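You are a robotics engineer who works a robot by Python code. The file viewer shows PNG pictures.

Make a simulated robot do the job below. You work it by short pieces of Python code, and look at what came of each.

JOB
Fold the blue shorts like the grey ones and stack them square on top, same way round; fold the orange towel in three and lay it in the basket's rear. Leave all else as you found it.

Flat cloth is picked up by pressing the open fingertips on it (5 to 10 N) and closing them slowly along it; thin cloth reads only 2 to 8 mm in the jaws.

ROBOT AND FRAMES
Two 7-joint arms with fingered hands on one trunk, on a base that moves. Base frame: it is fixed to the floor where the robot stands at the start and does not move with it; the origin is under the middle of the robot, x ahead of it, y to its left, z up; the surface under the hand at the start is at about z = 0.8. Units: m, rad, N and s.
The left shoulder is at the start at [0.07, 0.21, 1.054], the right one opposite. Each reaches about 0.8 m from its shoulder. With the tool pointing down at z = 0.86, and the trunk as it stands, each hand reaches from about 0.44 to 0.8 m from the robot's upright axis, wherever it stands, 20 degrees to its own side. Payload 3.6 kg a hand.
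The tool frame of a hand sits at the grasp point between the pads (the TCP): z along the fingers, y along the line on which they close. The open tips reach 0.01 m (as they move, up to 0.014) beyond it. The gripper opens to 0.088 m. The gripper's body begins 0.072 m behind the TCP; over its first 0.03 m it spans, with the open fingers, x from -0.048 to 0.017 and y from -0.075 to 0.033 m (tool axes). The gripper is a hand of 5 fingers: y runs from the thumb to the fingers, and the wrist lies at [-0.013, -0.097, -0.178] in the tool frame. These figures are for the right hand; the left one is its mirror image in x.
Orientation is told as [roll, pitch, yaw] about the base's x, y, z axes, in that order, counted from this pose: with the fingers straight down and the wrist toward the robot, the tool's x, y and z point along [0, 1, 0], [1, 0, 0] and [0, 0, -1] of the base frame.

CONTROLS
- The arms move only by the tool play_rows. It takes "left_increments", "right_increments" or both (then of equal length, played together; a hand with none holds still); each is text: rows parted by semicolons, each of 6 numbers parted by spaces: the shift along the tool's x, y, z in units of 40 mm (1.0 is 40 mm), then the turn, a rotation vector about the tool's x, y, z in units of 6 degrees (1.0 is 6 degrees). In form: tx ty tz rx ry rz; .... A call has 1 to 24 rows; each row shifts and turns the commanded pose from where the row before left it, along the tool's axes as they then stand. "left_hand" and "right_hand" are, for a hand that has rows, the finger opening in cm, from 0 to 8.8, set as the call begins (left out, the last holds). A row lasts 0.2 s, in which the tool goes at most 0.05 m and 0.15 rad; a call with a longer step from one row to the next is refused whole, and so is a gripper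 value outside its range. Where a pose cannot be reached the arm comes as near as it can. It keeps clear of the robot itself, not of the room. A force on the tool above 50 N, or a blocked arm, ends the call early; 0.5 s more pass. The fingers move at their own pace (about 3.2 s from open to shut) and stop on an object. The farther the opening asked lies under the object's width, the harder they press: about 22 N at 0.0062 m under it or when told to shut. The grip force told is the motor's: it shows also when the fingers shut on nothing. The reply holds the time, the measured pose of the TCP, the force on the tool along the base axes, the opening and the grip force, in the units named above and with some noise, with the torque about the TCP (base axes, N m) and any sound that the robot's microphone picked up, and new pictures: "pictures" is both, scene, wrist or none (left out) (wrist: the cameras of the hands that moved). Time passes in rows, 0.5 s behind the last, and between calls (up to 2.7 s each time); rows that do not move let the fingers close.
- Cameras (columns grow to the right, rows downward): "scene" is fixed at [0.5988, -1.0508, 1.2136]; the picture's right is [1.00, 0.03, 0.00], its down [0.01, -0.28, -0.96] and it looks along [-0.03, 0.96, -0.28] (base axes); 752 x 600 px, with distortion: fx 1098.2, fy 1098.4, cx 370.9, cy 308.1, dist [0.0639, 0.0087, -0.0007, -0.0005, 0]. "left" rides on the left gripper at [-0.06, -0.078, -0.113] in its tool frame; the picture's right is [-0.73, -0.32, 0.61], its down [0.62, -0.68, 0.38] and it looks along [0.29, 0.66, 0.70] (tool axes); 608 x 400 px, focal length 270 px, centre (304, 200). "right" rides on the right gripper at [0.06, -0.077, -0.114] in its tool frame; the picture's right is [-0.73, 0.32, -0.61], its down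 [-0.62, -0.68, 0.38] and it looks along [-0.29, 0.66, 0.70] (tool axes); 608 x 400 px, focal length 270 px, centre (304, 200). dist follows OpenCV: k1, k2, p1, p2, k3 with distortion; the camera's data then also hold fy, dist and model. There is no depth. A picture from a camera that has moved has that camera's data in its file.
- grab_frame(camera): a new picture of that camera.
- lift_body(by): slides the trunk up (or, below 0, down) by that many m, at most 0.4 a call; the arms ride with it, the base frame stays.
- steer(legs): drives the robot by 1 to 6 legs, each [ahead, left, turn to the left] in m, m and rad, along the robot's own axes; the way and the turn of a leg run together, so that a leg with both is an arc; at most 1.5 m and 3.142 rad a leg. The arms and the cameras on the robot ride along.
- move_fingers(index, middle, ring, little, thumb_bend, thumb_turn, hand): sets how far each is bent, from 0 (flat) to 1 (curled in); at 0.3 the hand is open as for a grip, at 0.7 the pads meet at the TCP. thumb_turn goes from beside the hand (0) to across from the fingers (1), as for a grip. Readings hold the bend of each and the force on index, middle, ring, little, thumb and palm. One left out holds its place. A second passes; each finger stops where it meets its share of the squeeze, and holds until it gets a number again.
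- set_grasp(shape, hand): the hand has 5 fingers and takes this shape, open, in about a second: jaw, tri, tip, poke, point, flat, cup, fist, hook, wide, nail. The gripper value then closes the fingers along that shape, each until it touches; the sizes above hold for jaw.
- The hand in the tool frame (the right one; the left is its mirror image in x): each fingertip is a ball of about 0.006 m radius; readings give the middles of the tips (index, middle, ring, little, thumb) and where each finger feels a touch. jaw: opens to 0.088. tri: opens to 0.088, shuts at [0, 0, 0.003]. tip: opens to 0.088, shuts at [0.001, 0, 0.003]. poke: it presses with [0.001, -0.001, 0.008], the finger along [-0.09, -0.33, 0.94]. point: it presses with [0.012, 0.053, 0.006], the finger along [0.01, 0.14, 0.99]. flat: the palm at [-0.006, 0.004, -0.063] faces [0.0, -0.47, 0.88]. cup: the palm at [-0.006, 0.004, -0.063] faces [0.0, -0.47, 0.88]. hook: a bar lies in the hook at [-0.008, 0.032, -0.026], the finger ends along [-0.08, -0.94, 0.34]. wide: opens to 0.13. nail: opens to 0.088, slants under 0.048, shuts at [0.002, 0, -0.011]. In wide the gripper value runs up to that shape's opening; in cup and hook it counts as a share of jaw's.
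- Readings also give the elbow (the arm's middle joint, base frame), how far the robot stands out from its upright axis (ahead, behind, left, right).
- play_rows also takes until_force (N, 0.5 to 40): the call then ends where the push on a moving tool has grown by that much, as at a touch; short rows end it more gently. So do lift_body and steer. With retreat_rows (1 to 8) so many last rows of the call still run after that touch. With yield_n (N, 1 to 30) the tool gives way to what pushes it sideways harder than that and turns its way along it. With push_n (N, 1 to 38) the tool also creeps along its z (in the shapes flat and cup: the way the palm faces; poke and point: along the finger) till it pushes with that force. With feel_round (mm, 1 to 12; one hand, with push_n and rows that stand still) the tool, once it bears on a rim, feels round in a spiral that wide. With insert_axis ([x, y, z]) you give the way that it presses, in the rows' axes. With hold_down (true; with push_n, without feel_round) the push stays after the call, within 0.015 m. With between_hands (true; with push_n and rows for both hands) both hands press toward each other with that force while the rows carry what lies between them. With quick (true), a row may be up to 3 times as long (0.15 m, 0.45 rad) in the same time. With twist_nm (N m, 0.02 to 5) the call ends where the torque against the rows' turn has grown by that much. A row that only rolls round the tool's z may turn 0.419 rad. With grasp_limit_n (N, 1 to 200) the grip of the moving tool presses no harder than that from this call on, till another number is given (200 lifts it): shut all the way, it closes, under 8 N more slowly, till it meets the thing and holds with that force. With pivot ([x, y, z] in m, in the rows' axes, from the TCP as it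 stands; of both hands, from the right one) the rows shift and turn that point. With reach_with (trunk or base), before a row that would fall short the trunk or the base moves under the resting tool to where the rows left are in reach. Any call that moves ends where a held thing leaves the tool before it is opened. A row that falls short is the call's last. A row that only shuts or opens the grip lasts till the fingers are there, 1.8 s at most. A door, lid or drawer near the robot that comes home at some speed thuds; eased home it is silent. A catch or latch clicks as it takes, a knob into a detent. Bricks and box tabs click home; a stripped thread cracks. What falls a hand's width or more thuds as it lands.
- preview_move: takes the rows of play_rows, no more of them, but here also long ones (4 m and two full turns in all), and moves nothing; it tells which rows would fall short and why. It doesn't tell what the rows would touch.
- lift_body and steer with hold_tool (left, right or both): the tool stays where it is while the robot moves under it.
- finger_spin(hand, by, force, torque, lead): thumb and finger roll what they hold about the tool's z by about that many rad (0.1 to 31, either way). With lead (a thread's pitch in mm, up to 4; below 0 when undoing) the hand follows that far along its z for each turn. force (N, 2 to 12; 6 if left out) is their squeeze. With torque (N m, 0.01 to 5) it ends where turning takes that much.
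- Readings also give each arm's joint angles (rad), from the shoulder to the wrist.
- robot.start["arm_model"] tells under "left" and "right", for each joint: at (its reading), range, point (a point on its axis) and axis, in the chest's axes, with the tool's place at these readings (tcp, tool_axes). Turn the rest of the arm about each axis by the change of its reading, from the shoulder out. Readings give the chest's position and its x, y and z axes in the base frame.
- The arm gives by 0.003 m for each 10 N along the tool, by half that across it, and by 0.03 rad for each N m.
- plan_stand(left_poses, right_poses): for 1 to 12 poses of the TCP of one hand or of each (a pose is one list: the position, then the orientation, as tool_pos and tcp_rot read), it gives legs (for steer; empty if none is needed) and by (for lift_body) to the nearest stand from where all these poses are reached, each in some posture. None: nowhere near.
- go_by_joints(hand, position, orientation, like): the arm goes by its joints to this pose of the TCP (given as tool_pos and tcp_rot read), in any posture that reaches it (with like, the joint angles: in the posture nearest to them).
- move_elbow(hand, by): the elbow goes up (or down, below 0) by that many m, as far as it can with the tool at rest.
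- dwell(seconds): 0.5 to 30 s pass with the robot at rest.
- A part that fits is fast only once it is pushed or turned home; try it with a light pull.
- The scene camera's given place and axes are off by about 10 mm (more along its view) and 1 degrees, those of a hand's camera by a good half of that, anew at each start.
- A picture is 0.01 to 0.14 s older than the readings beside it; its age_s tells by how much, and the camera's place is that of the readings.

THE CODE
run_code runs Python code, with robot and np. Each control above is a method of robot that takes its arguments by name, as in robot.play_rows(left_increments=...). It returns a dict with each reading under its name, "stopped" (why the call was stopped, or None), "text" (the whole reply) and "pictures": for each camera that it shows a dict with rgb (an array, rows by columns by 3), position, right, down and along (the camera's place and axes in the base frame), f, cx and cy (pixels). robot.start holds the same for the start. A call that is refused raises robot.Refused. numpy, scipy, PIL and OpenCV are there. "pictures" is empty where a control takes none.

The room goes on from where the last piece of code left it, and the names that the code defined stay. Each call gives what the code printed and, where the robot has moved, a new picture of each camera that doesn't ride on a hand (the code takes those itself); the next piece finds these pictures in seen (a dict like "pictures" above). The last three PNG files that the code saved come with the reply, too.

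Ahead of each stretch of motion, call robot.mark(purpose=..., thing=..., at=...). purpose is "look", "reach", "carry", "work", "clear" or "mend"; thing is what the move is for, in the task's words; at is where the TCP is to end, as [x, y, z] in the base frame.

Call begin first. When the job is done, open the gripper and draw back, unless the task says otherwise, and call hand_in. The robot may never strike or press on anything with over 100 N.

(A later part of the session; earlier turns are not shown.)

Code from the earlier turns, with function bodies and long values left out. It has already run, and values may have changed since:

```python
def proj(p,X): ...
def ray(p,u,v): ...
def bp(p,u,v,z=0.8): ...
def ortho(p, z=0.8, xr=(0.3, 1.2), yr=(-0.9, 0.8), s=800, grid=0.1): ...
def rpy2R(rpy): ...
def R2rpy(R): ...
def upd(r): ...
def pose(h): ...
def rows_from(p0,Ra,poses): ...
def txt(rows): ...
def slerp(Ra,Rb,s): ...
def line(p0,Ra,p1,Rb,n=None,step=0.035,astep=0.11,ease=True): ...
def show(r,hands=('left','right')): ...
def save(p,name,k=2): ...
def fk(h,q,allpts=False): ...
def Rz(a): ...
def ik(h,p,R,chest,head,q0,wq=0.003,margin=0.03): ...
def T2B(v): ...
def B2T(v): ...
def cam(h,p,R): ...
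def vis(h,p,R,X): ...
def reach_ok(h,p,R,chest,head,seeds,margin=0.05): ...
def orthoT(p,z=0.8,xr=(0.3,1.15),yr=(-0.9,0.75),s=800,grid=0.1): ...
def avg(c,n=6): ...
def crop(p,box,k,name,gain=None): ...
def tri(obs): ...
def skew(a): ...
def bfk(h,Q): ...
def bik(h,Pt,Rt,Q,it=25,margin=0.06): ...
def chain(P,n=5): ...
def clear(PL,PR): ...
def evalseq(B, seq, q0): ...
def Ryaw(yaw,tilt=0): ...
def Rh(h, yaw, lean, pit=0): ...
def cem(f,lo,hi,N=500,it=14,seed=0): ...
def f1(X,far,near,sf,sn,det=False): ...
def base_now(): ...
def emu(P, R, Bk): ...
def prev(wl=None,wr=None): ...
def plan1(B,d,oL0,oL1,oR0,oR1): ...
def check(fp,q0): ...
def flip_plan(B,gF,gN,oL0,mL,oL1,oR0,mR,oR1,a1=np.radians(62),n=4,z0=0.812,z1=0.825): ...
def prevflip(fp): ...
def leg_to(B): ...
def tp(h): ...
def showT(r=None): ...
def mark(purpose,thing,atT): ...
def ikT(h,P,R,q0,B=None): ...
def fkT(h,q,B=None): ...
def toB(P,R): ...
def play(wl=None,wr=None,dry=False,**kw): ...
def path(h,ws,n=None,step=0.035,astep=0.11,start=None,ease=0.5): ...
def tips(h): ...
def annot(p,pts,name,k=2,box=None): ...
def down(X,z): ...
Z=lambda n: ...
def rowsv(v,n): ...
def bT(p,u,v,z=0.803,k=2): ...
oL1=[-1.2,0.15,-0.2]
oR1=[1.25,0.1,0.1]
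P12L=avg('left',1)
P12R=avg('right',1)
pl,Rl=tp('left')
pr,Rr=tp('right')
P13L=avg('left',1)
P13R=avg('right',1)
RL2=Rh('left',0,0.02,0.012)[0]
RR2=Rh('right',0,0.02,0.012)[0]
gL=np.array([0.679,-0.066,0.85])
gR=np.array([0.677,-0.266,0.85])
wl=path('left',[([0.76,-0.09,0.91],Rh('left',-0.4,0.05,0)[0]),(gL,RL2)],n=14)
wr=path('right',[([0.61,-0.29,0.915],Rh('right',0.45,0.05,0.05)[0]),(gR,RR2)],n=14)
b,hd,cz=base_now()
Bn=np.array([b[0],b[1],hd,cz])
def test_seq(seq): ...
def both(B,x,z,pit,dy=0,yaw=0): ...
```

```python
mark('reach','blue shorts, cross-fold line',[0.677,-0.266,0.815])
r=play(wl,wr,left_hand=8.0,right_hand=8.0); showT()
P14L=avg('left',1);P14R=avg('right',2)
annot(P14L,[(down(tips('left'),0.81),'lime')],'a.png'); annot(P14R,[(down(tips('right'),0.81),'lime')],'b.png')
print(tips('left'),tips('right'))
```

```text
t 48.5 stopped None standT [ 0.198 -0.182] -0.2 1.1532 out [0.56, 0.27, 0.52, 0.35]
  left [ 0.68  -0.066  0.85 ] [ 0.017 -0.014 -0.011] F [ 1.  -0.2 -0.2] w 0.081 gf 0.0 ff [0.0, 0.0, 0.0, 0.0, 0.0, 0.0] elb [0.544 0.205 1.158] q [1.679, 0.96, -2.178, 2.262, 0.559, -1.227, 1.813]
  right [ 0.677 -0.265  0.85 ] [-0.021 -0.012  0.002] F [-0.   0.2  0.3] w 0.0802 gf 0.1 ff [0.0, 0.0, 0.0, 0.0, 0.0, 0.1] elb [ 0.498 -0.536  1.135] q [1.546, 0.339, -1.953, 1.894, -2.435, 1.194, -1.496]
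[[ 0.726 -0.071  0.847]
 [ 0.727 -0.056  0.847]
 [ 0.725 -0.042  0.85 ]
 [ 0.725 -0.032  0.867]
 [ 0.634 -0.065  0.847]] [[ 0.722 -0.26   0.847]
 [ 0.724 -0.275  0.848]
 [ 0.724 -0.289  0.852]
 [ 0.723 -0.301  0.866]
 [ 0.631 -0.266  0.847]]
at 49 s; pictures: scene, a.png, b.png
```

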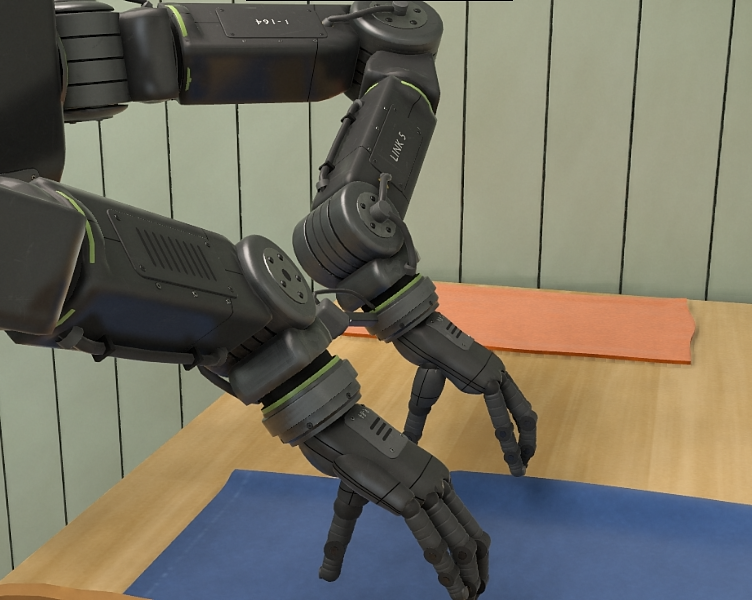

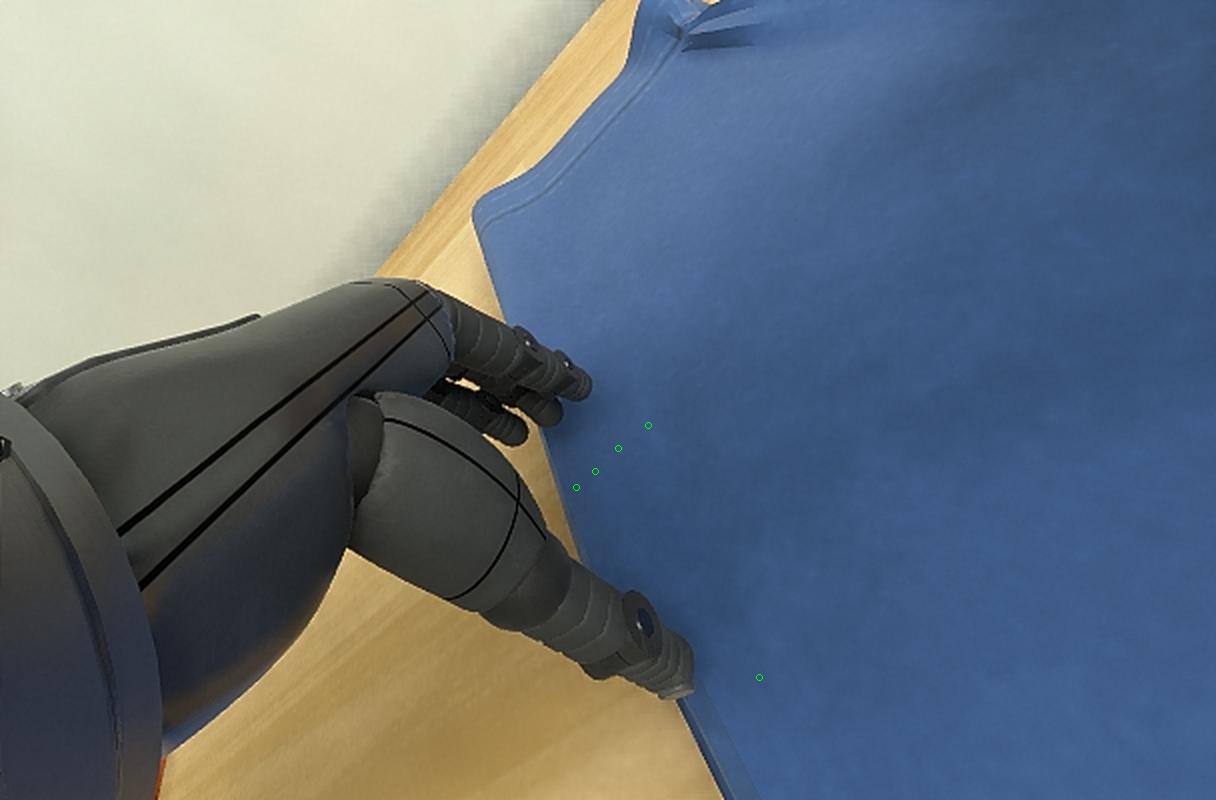

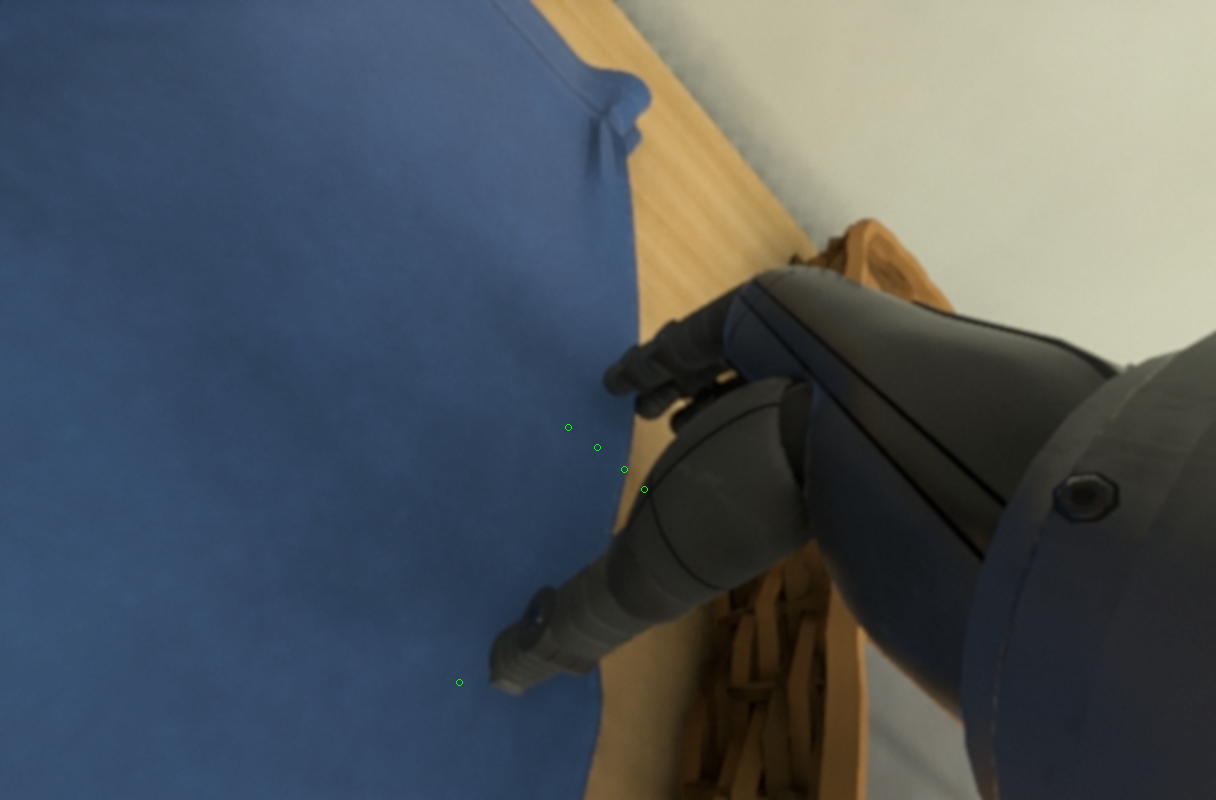

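```python
wl=path('left',[([0.679,-0.066,0.821],RL2)],n=3); wr=path('right',[([0.677,-0.265,0.821],RR2)],n=3)
r=play(wl,wr); 
r=upd(robot.play_rows(left_increments=Z(6),right_increments=Z(6),push_n=9)); showT(); print(tips('left'),tips('right'))
mark('work','blue shorts: pinch the cross fold',[0.677,-0.265,0.815])
r=upd(robot.play_rows(left_increments=Z(17),right_increments=Z(17),left_hand=0,right_hand=0,push_n=9)); showT(); print(tips('left'),tips('right'))
P15L=avg('left',1);P15R=avg('right',2)
annot(P15L,[],'a.png'); annot(P15R,[],'b.png')
```

```text
t 51.5 stopped None standT [ 0.196 -0.182] -0.2 1.1533 out [0.56, 0.27, 0.51, 0.34]
  left [ 0.679 -0.066  0.812] [ 0.024 -0.012  0.01 ] F [1.1 0.8 9. ] w 0.0804 gf 0.0 ff [0.0, 0.0, 0.0, 0.0, 0.0, 0.1] elb [0.552 0.193 1.136] q [1.566, 0.915, -2.182, 2.187, 0.469, -1.216, 1.876]
  right [ 0.678 -0.266  0.812] [-0.021 -0.016  0.002] F [ 0.9 -0.1  8.1] w 0.0793 gf 0.1 ff [0.0, 0.1, 0.0, 0.0, 0.0, 0.0] elb [ 0.498 -0.53   1.111] q [1.468, 0.316, -1.991, 1.827, -2.522, 1.154, -1.468]
[[ 0.725 -0.07   0.809]
 [ 0.725 -0.056  0.81 ]
 [ 0.726 -0.043  0.814]
 [ 0.724 -0.031  0.83 ]
 [ 0.632 -0.066  0.81 ]] [[ 0.722 -0.261  0.809]
 [ 0.724 -0.275  0.81 ]
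 [ 0.724 -0.288  0.813]
 [ 0.723 -0.302  0.828]
 [ 0.631 -0.266  0.809]]
t 58.8 stopped None standT [ 0.195 -0.182] -0.2 1.1533 out [0.53, 0.27, 0.51, 0.34]
  left [ 0.679 -0.067  0.814] [ 0.023 -0.011  0.007] F [-0.5 -1.2  9.1] w 0.0 gf 22.1 ff [0.0, 0.0, 0.0, 0.0, 0.0, 0.1] elb [0.552 0.193 1.136] q [1.569, 0.916, -2.176, 2.185, 0.478, -1.213, 1.868]
  right [ 0.677 -0.266  0.813] [-0.021 -0.012  0.002] F [-1.7 -0.6  8.9] w 0.0 gf 22.2 ff [0.1, 0.1, 0.0, 0.1, 0.1, 0.0] elb [ 0.498 -0.53   1.111] q [1.47, 0.316, -1.99, 1.826, -2.513, 1.152, -1.473]
[[ 0.678 -0.071  0.811]
 [ 0.679 -0.056  0.81 ]
 [ 0.678 -0.043  0.815]
 [ 0.679 -0.031  0.825]
 [ 0.662 -0.067  0.812]] [[ 0.674 -0.261  0.811]
 [ 0.674 -0.274  0.81 ]
 [ 0.676 -0.289  0.813]
 [ 0.677 -0.301  0.823]
 [ 0.659 -0.266  0.811]]
at 59 s; pictures: scene, a.png, b.png
```

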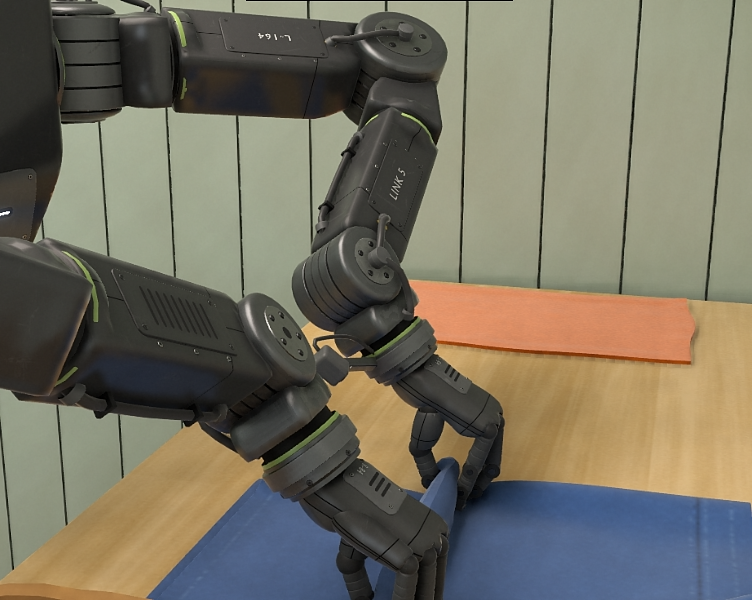

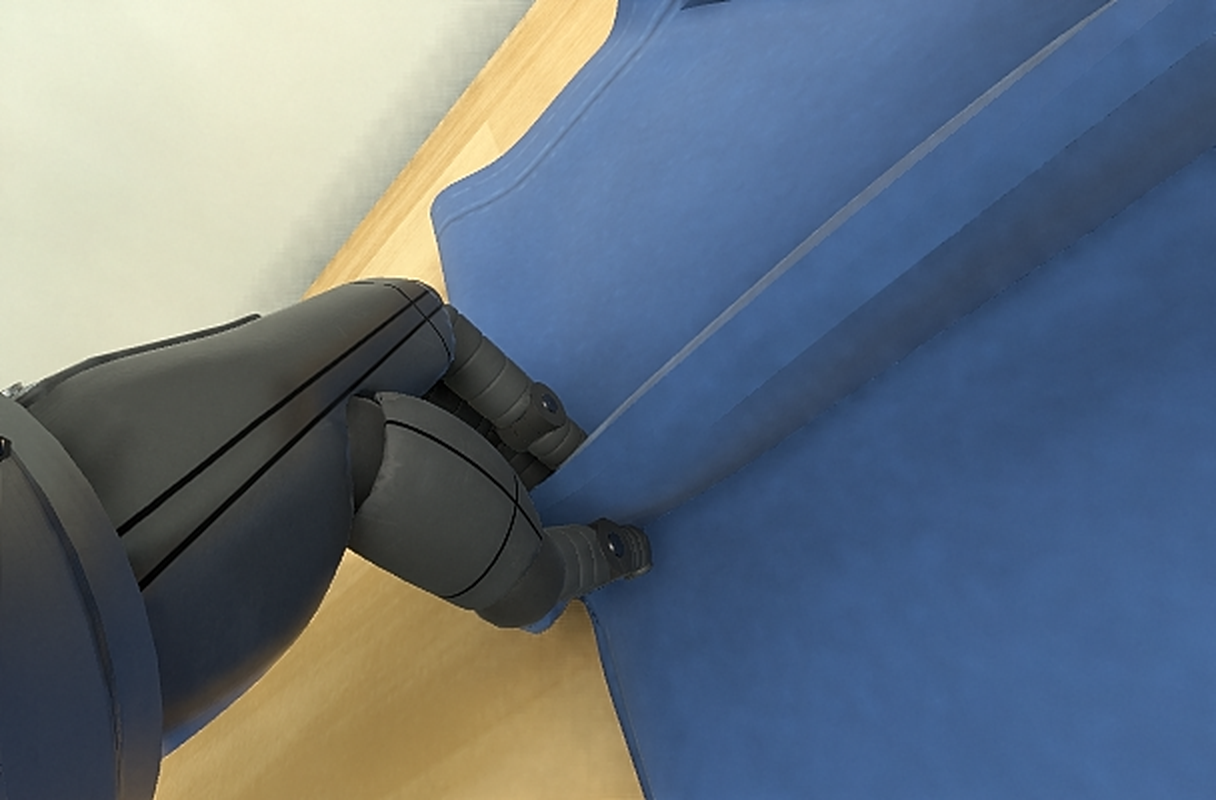

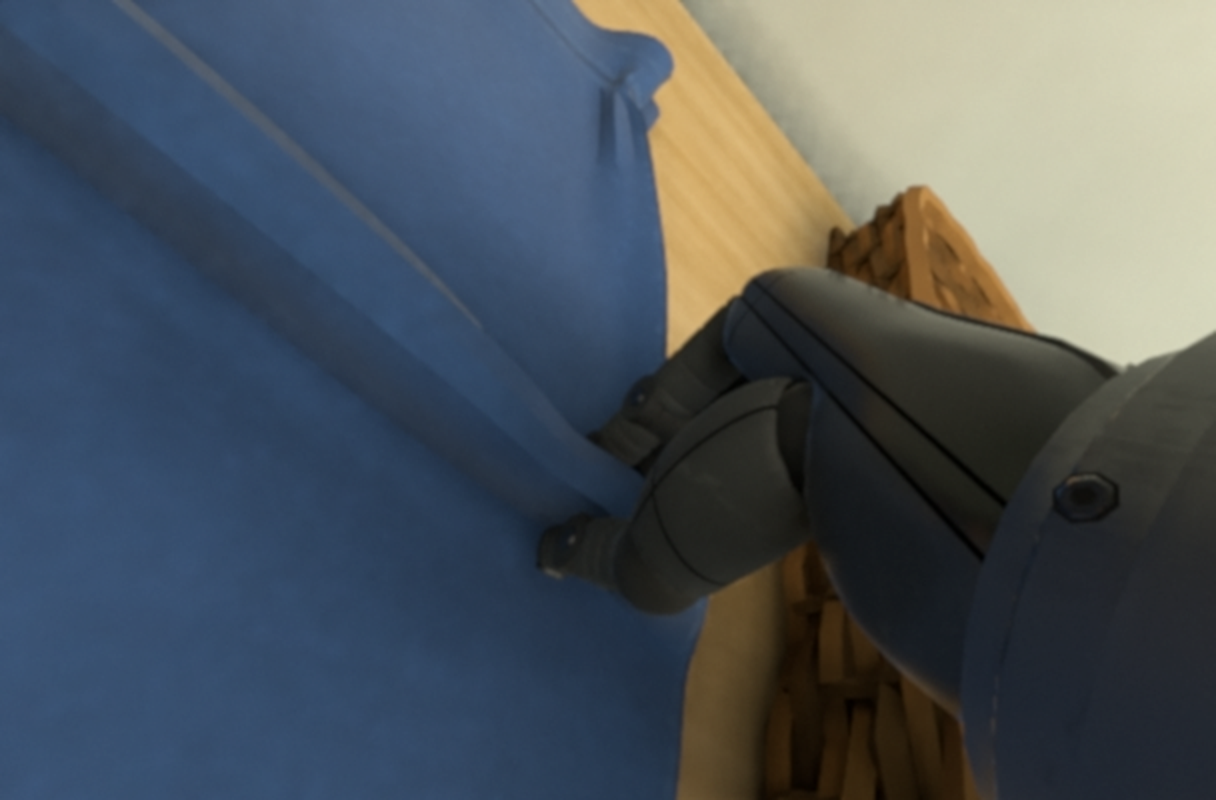

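```python
mark('carry','blue shorts',[0.68,-0.266,1.14])
def two(x,z,pit,dy=0,yL=-0.066,yR=-0.266,dx=0.0):
    return ([x+dx,yL+dy,z],Rh('left',0,0.02,pit)[0]),([x-dx,yR+dy,z],Rh('right',0,0.02,pit)[0])
a,c=two(0.678,0.90,0.05,dx=0.001)
r=play(path('left',[a],n=6),path('right',[c],n=6)); showT()
P16L=avg('left',1);P16R=avg('right',1)
annot(P16L,[],'a.png'); annot(P16R,[],'b.png')
```

```text
t 60.6 stopped None standT [ 0.198 -0.182] -0.2 1.1514 out [0.52, 0.27, 0.53, 0.35]
  left [ 0.679 -0.065  0.896] [ 0.023 -0.051  0.003] F [ 0.6 -0.8 -1.4] w 0.0 gf 21.8 ff [0.0, 0.0, 0.1, 0.1, 0.1, 0.0] elb [0.534 0.215 1.171] q [1.756, 1.012, -2.098, 2.346, 0.649, -1.319, 1.754]
  right [ 0.677 -0.266  0.896] [-0.016 -0.052 -0.005] F [ 0.3  1.2 -0.9] w 0.0 gf 21.8 ff [0.0, 0.1, 0.1, 0.0, 0.1, 0.1] elb [ 0.496 -0.539  1.175] q [1.686, 0.349, -1.96, 1.976, -2.36, 1.211, -1.452]
at 61 s; pictures: scene, a.png, b.png
```

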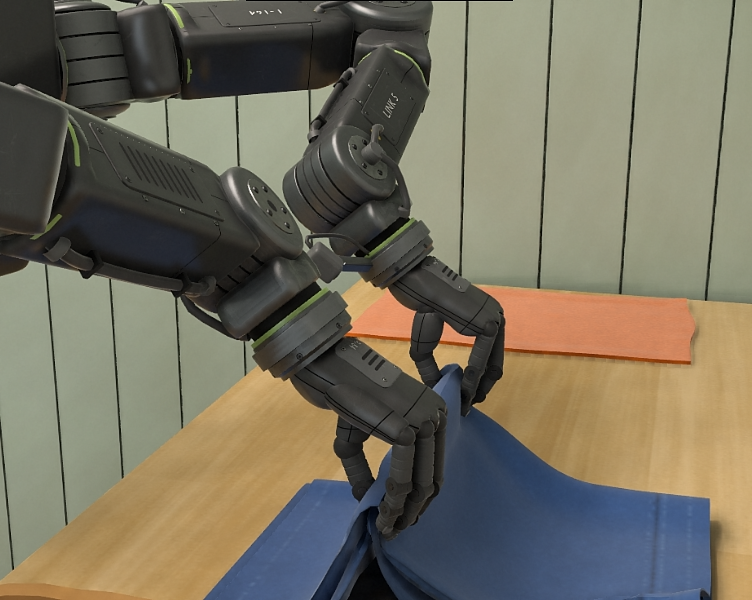

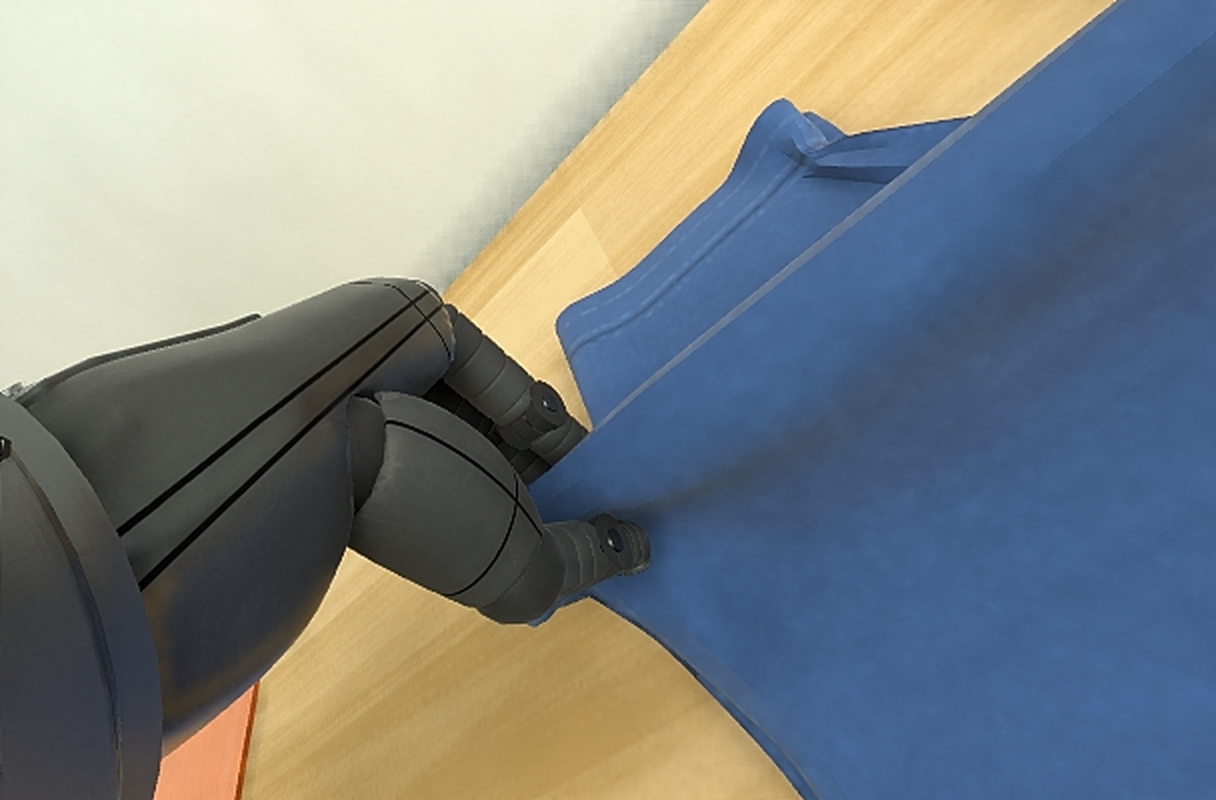

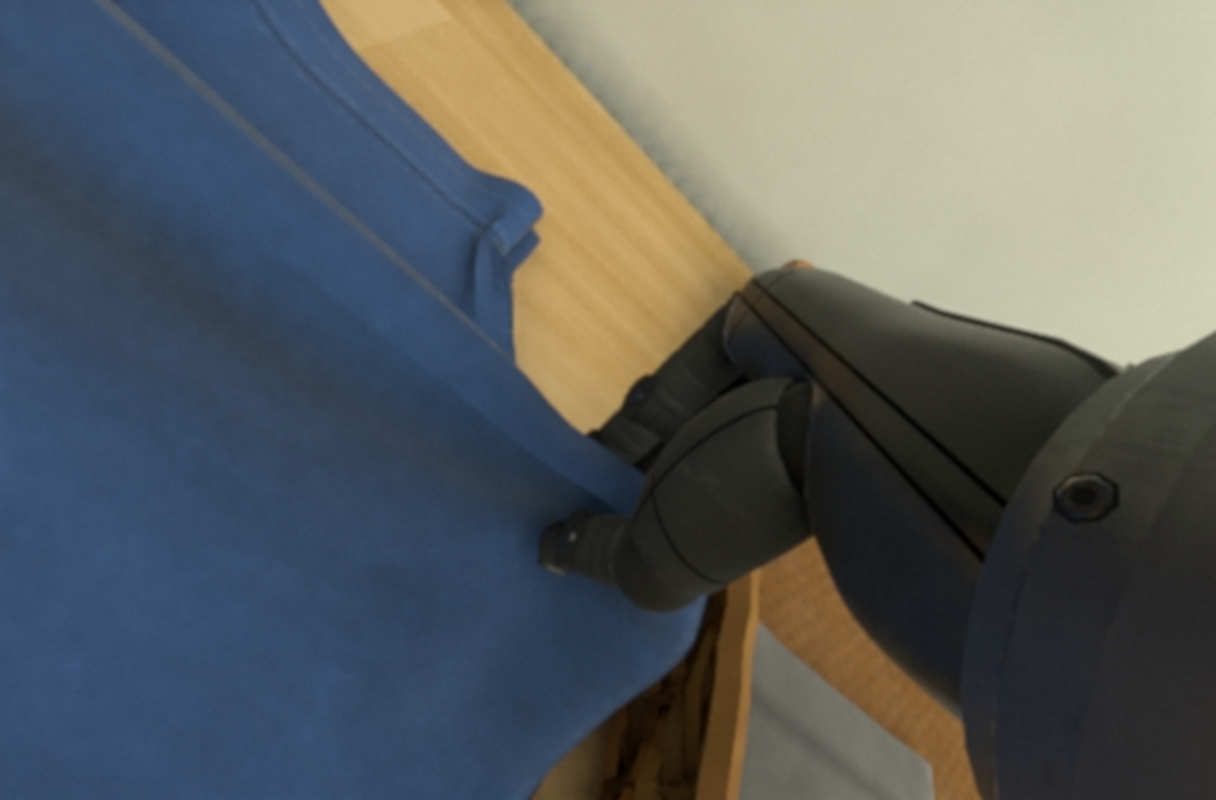

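```python
a,c=two(0.70,1.135,0.35,dx=0.001)
wl=path('left',[a],n=14);wr=path('right',[c],n=14)
print(play(wl,wr,dry=True))
r=play(wl,wr); showT()
P17L=avg('left',1);P17R=avg('right',1);P17S=avg('scene',1)
annot(P17L,[],'a.png'); annot(P17R,[],'b.png')
```

```text
every row is in reach
t 64.4 stopped None standT [ 0.197 -0.182] -0.2 1.1536 out [0.54, 0.27, 0.53, 0.37]
  left [ 0.7   -0.065  1.135] [ 0.017 -0.347  0.   ] F [ 0.9 -0.1 -2.7] w 0.0 gf 22.4 ff [0.0, 0.1, 0.1, 0.0, 0.1, 0.0] elb [0.469 0.225 1.301] q [2.55, 0.99, -2.171, 2.382, 1.089, -1.351, 1.593]
  right [ 0.699 -0.266  1.135] [-0.019 -0.349 -0.002] F [ 0.5  0.5 -1.2] w 0.0 gf 22.8 ff [0.0, 0.1, 0.0, 0.1, 0.1, 0.0] elb [ 0.432 -0.539  1.331] q [2.25, 0.394, -1.88, 2.03, -2.058, 1.185, -1.517]
at 65 s; pictures: scene, a.png, b.png
```

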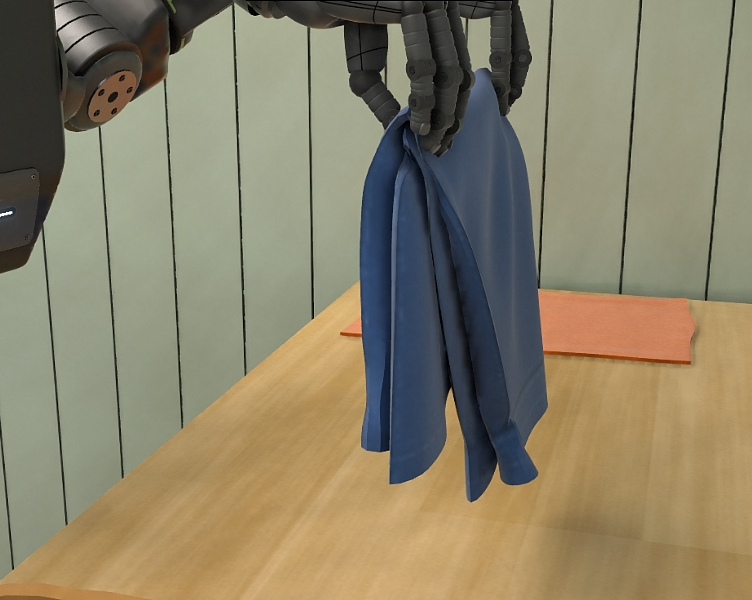

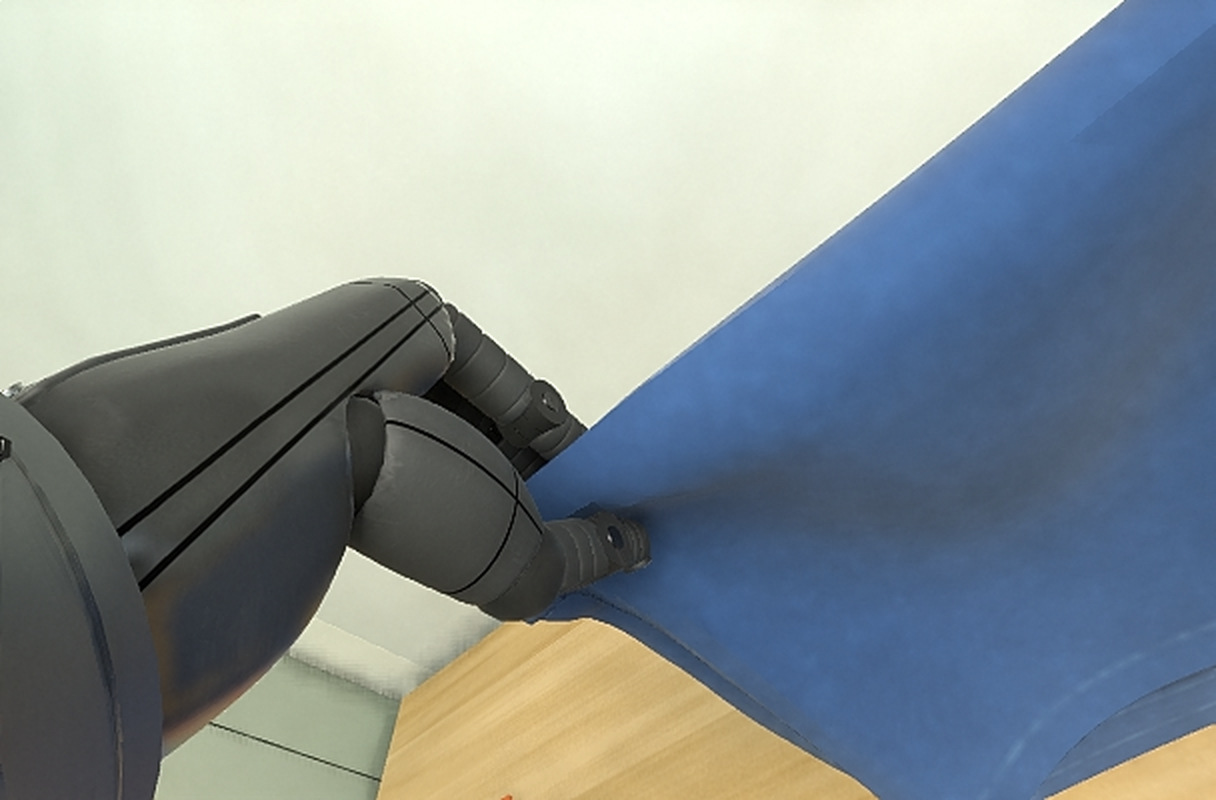

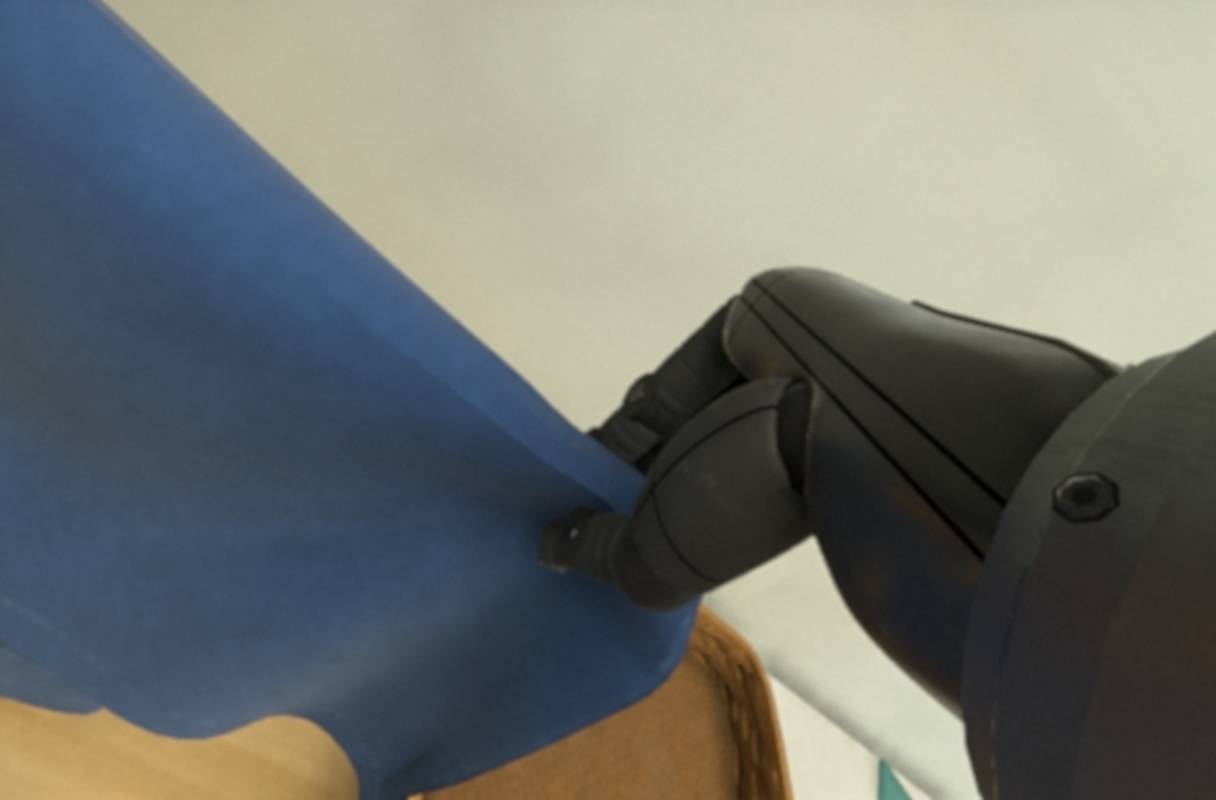

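```python
def onY(p,u,v,y):
    o=B2T(p['position']); d=B2T(ray(p,u,v)); return o+d*(y-o[1])/d[1]
P17S=avg('scene',1)
for n,u,v,y in [('waist lower',472,501,-0.21),('waist upper',520,485,-0.2),('waist left',548,405,-0.025),('hem inner layer',390,484,-0.325),('hem outer layer',365,450,-0.31),('R fingertip',437,155,-0.275),('crest R',405,108,-0.29),('crest L',483,68,-0.05)]:
    print(n,onY(P17S,u,v,y))
print(tips('right'))
crop(P17S,(320,40,600,530),2.4,'a.png')
```

```text
waist lower [ 0.716 -0.21   0.885]
waist upper [ 0.746 -0.2    0.896]
waist left [ 0.743 -0.025  0.887]
hem inner layer [ 0.69  -0.325  0.946]
hem outer layer [ 0.671 -0.31   0.958]
R fingertip [ 0.703 -0.275  1.125]
crest R [ 0.688 -0.29   1.151]
crest L [ 0.686 -0.05   1.157]
[[ 0.698 -0.261  1.133]
 [ 0.699 -0.274  1.131]
 [ 0.698 -0.289  1.135]
 [ 0.695 -0.301  1.145]
 [ 0.684 -0.266  1.127]]
at 68 s; pictures: a.png
```

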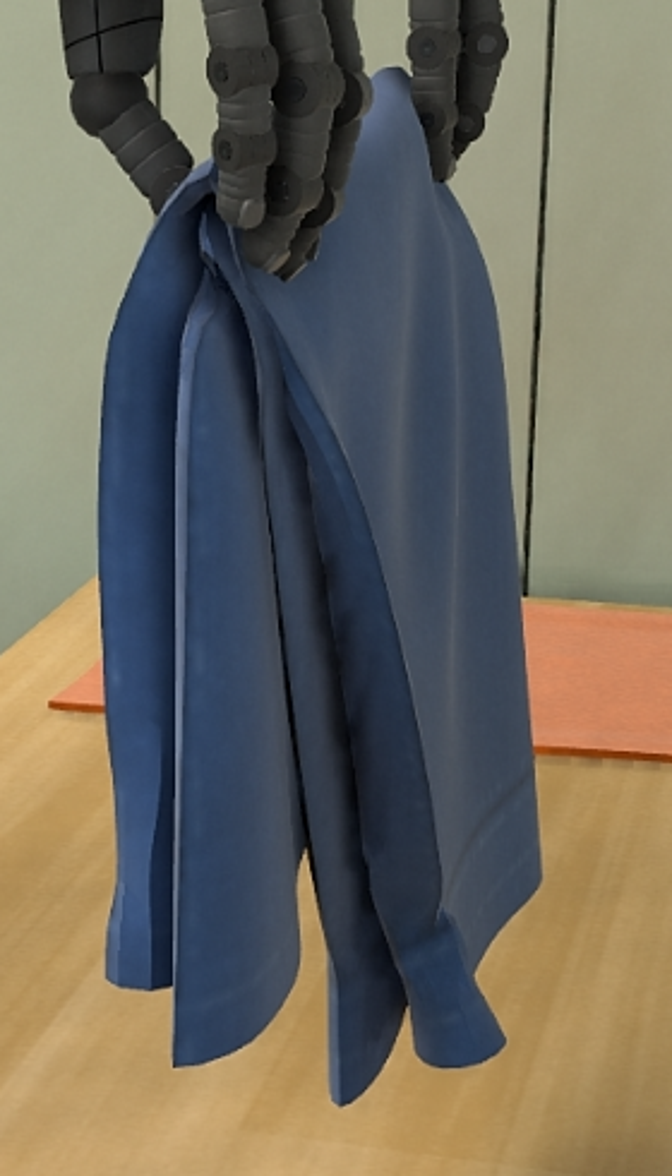

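```python
b,hd,cz=base_now(); Bn=np.array([b[0],b[1],hd,cz])
DY=-0.381
def two2(x,z,pit): 
    a,c=two(x,z,pit,dy=DY,dx=0.003); return a,c
lay=[(0.775,1.10,0.4),(0.765,1.06,0.4),(0.715,1.005,0.4),(0.61,0.925,0.38),(0.506,0.853,0.3)]
for bx in [0.07,0.1]:
    B3=np.array([bx,b[1]+DY,hd,cz])
    seq=[(B3,*two2(*w)[0],*two2(*w)[1]) for w in lay]
    print(bx,test_seq(seq))
```

```text
0.07 ['left : row 5 (row 5: joint 3, 6 at its end ; short by 0.042 m and 0.017 rad; another posture of the arm rea']
0.1 ['left : row 5 (row 5: joint 3, 6 at its end ; short by 0.084 m and 0.052 rad; the last pose is in reach with']
at 68 s; pictures: scene
```

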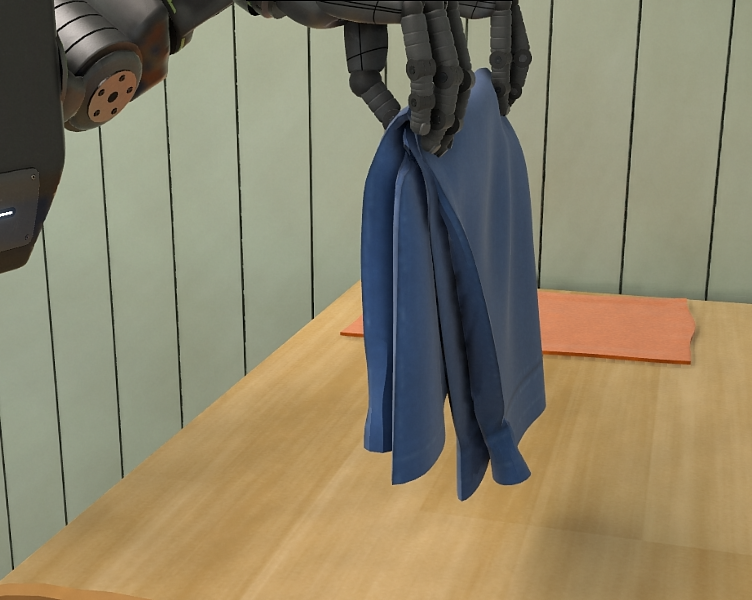

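```python
for B3 in [[0.02,-0.563,hd],[0.0,-0.52,hd],[0.03,-0.5,hd],[0.04,-0.546,0],[0.07,-0.546,0],[0.05,-0.5,-0.1]]:
    B3=np.r_[B3,cz]
    seq=[(B3,*two2(*w)[0],*two2(*w)[1]) for w in lay+[(0.49,0.85,0.3),(0.52,0.97,0.2)]]
    print(B3,test_seq(seq))
```

```text
[ 0.02  -0.563 -0.2    1.154] ['every row is in reach']
[ 0.    -0.52  -0.2    1.154] ['every row is in reach']
[ 0.03  -0.5   -0.2    1.154] ['left : row 6 (row 6: joint 3, 6 at its end ; short by 0.018 m and 0.0 rad; another posture of the arm reach']
[ 0.04  -0.546  0.     1.154] ['every row is in reach']
[ 0.07  -0.546  0.     1.154] ['left : row 6 (row 6: joint 3, 6 at its end ; short by 0.01 m and 0.017 rad; another posture of the arm reac', 'right : row 6 (row 6: joint 3, 5, 6 at its end ; short by 0.018 m and 0.0 rad; another posture of the arm r']
[ 0.05  -0.5   -0.1    1.154] ['left : row 6 (row 6: joint 3, 6 at its end ; short by 0.009 m and 0.0 rad; another posture of the arm reach', 'right : row 5, 6 (row 5: joint 3, 5 at its end ; short by 0.022 m and 0.017 rad; another posture of the arm']
at 68 s; pictures: scene
```

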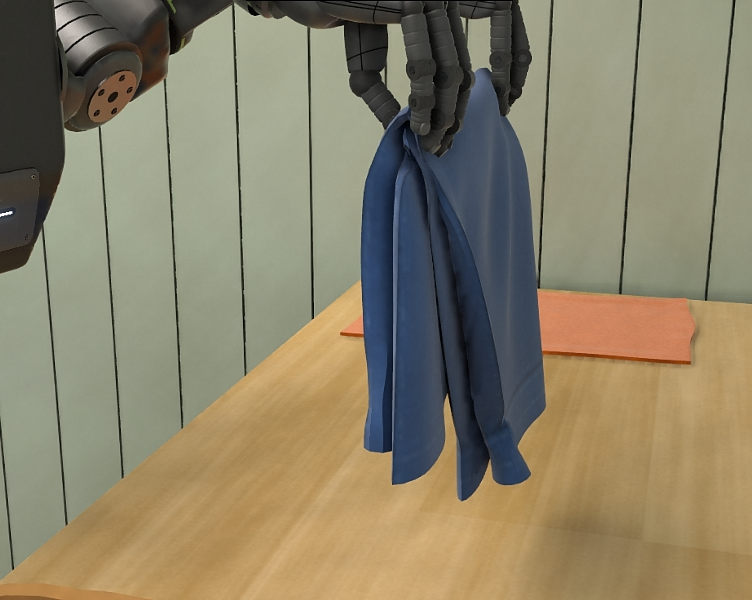

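```python
B3=[0.01,-0.552,hd,cz]
mark('carry','blue shorts onto the grey ones',[0.506,-0.647,0.853])
r=upd(robot.steer(legs=[leg_to(B3)])); showT()
P18L=avg('left',1);P18R=avg('right',1)
annot(P18L,[],'a.png'); annot(P18R,[],'b.png')
```

```text
t 70.8 stopped None standT [ 0.012 -0.555] -0.196 1.1536 out [0.54, 0.27, 0.52, 0.37]
  left [ 0.515 -0.437  1.135] [ 0.017 -0.347  0.002] F [ 1.   0.7 -2.1] w 0.0 gf 22.0 ff [0.0, 0.0, 0.0, 0.0, 0.1, 0.0] elb [ 0.283 -0.147  1.301] q [2.548, 0.988, -2.171, 2.382, 1.087, -1.351, 1.595]
  right [ 0.513 -0.637  1.135] [-0.019 -0.349  0.002] F [ 1.   0.1 -1.9] w 0.0 gf 21.8 ff [0.0, 0.1, 0.1, 0.1, 0.0, 0.0] elb [ 0.248 -0.911  1.332] q [2.25, 0.394, -1.878, 2.03, -2.058, 1.187, -1.515]
at 71 s; pictures: scene, a.png, b.png
```

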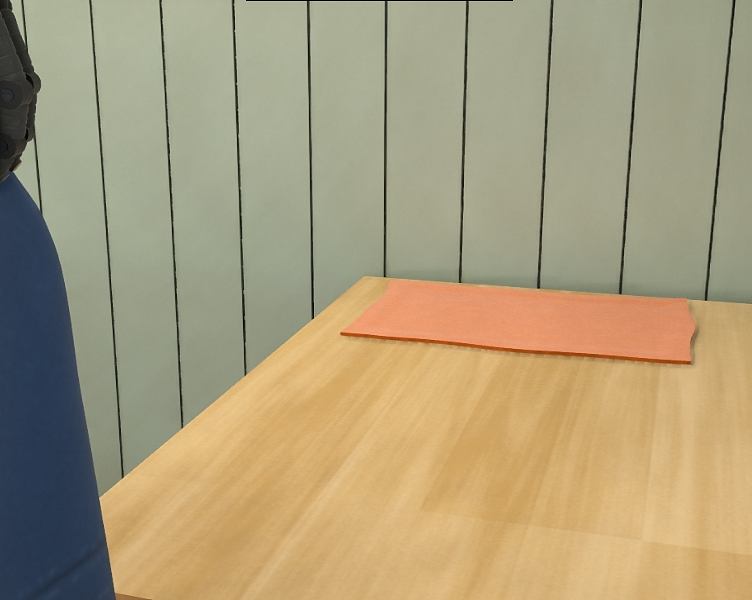

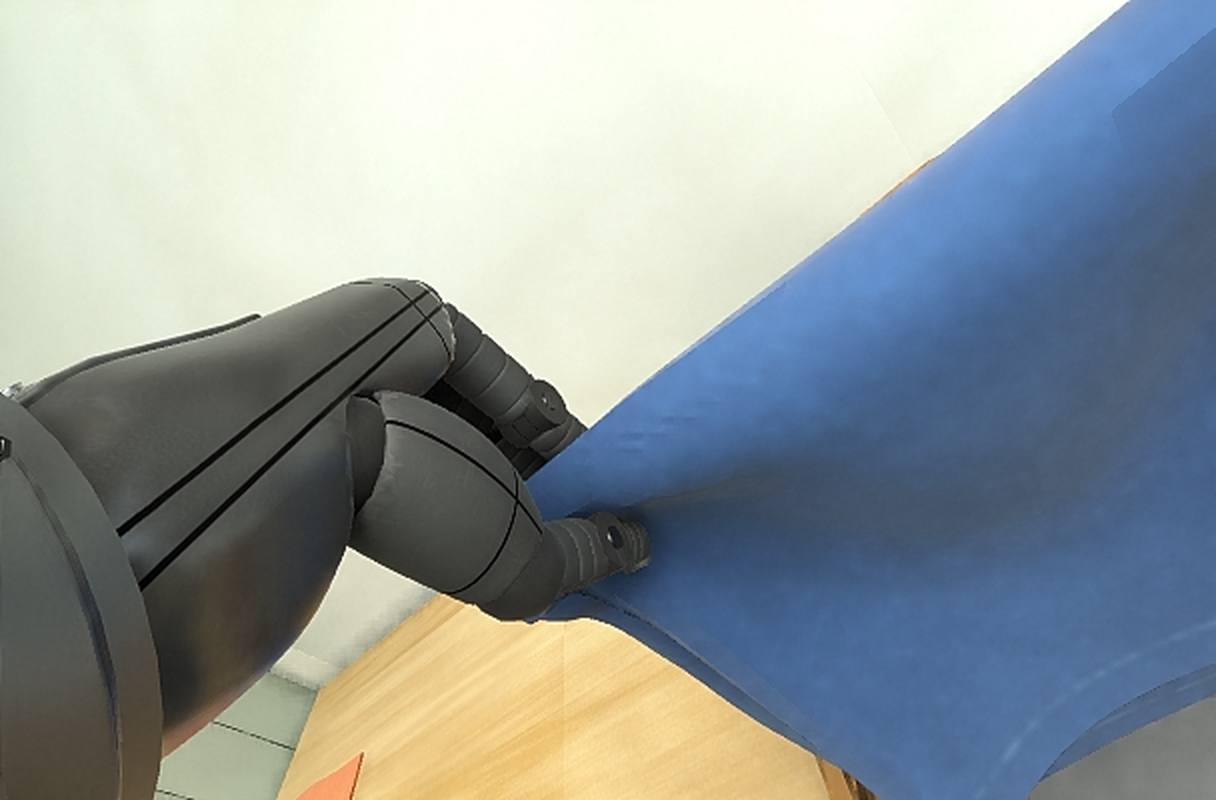

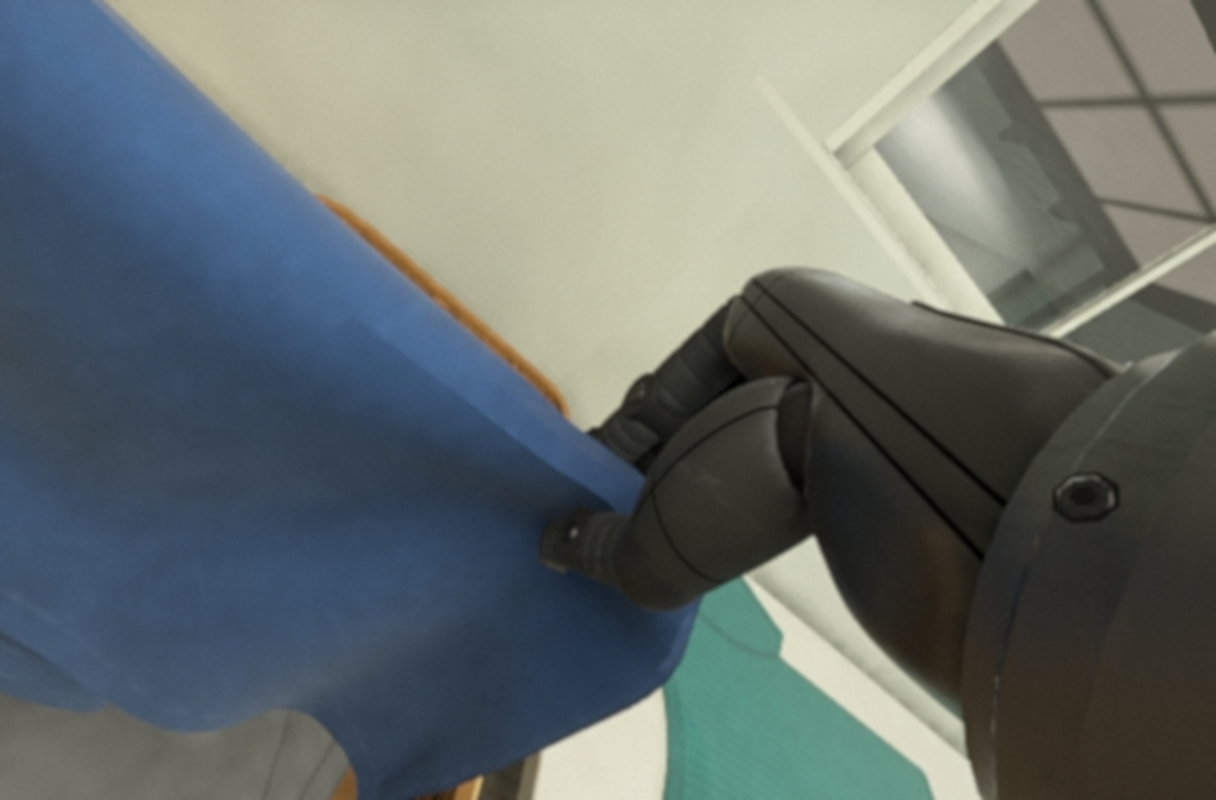

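```python
a,c=two2(0.775,1.10,0.4)
a1,c1=two2(0.66,1.13,0.38)
wl=path('left',[a1,a],n=14,ease=0.9);wr=path('right',[c1,c],n=14,ease=0.9)
print(play(wl,wr,dry=True))
r=play(wl,wr); showT()
P19L=avg('left',1);P19R=avg('right',1)
G=np.array([[0.733,-0.411,0.825],[0.729,-0.595,0.825],[0.69,-0.595,0.825],[0.66,-0.612,0.825],[0.645,-0.695,0.82],[0.464,-0.67,0.825],[0.477,-0.412,0.825]])
def dense(P,n=8): return np.concatenate([np.linspace(P[i],P[(i+1)%len(P)],n,endpoint=False) for i in range(len(P))])
annot(P19L,[(dense(G),'red')],'a.png'); annot(P19R,[(dense(G),'red')],'b.png')
```

```text
every row is in reach
t 77.2 stopped None standT [ 0.014 -0.555] -0.196 1.1535 out [0.79, 0.27, 0.45, 0.27]
  left [ 0.778 -0.446  1.1  ] [ 0.017 -0.4    0.003] F [ 1.4  1.  -2.1] w 0.0 gf 22.2 ff [0.0, 0.1, 0.1, 0.1, 0.0, 0.1] elb [ 0.388 -0.255  1.26 ] q [2.04, 0.618, -2.121, 1.33, 1.012, -0.826, 1.25]
  right [ 0.773 -0.646  1.1  ] [-0.017 -0.398  0.002] F [ 0.7  0.8 -2. ] w 0.0 gf 22.2 ff [0.1, 0.0, 0.0, 0.0, 0.1, 0.1] elb [ 0.34  -0.769  1.209] q [1.777, -0.117, -1.787, 0.59, -1.932, 0.742, -2.356]
at 78 s; pictures: scene, a.png, b.png
```

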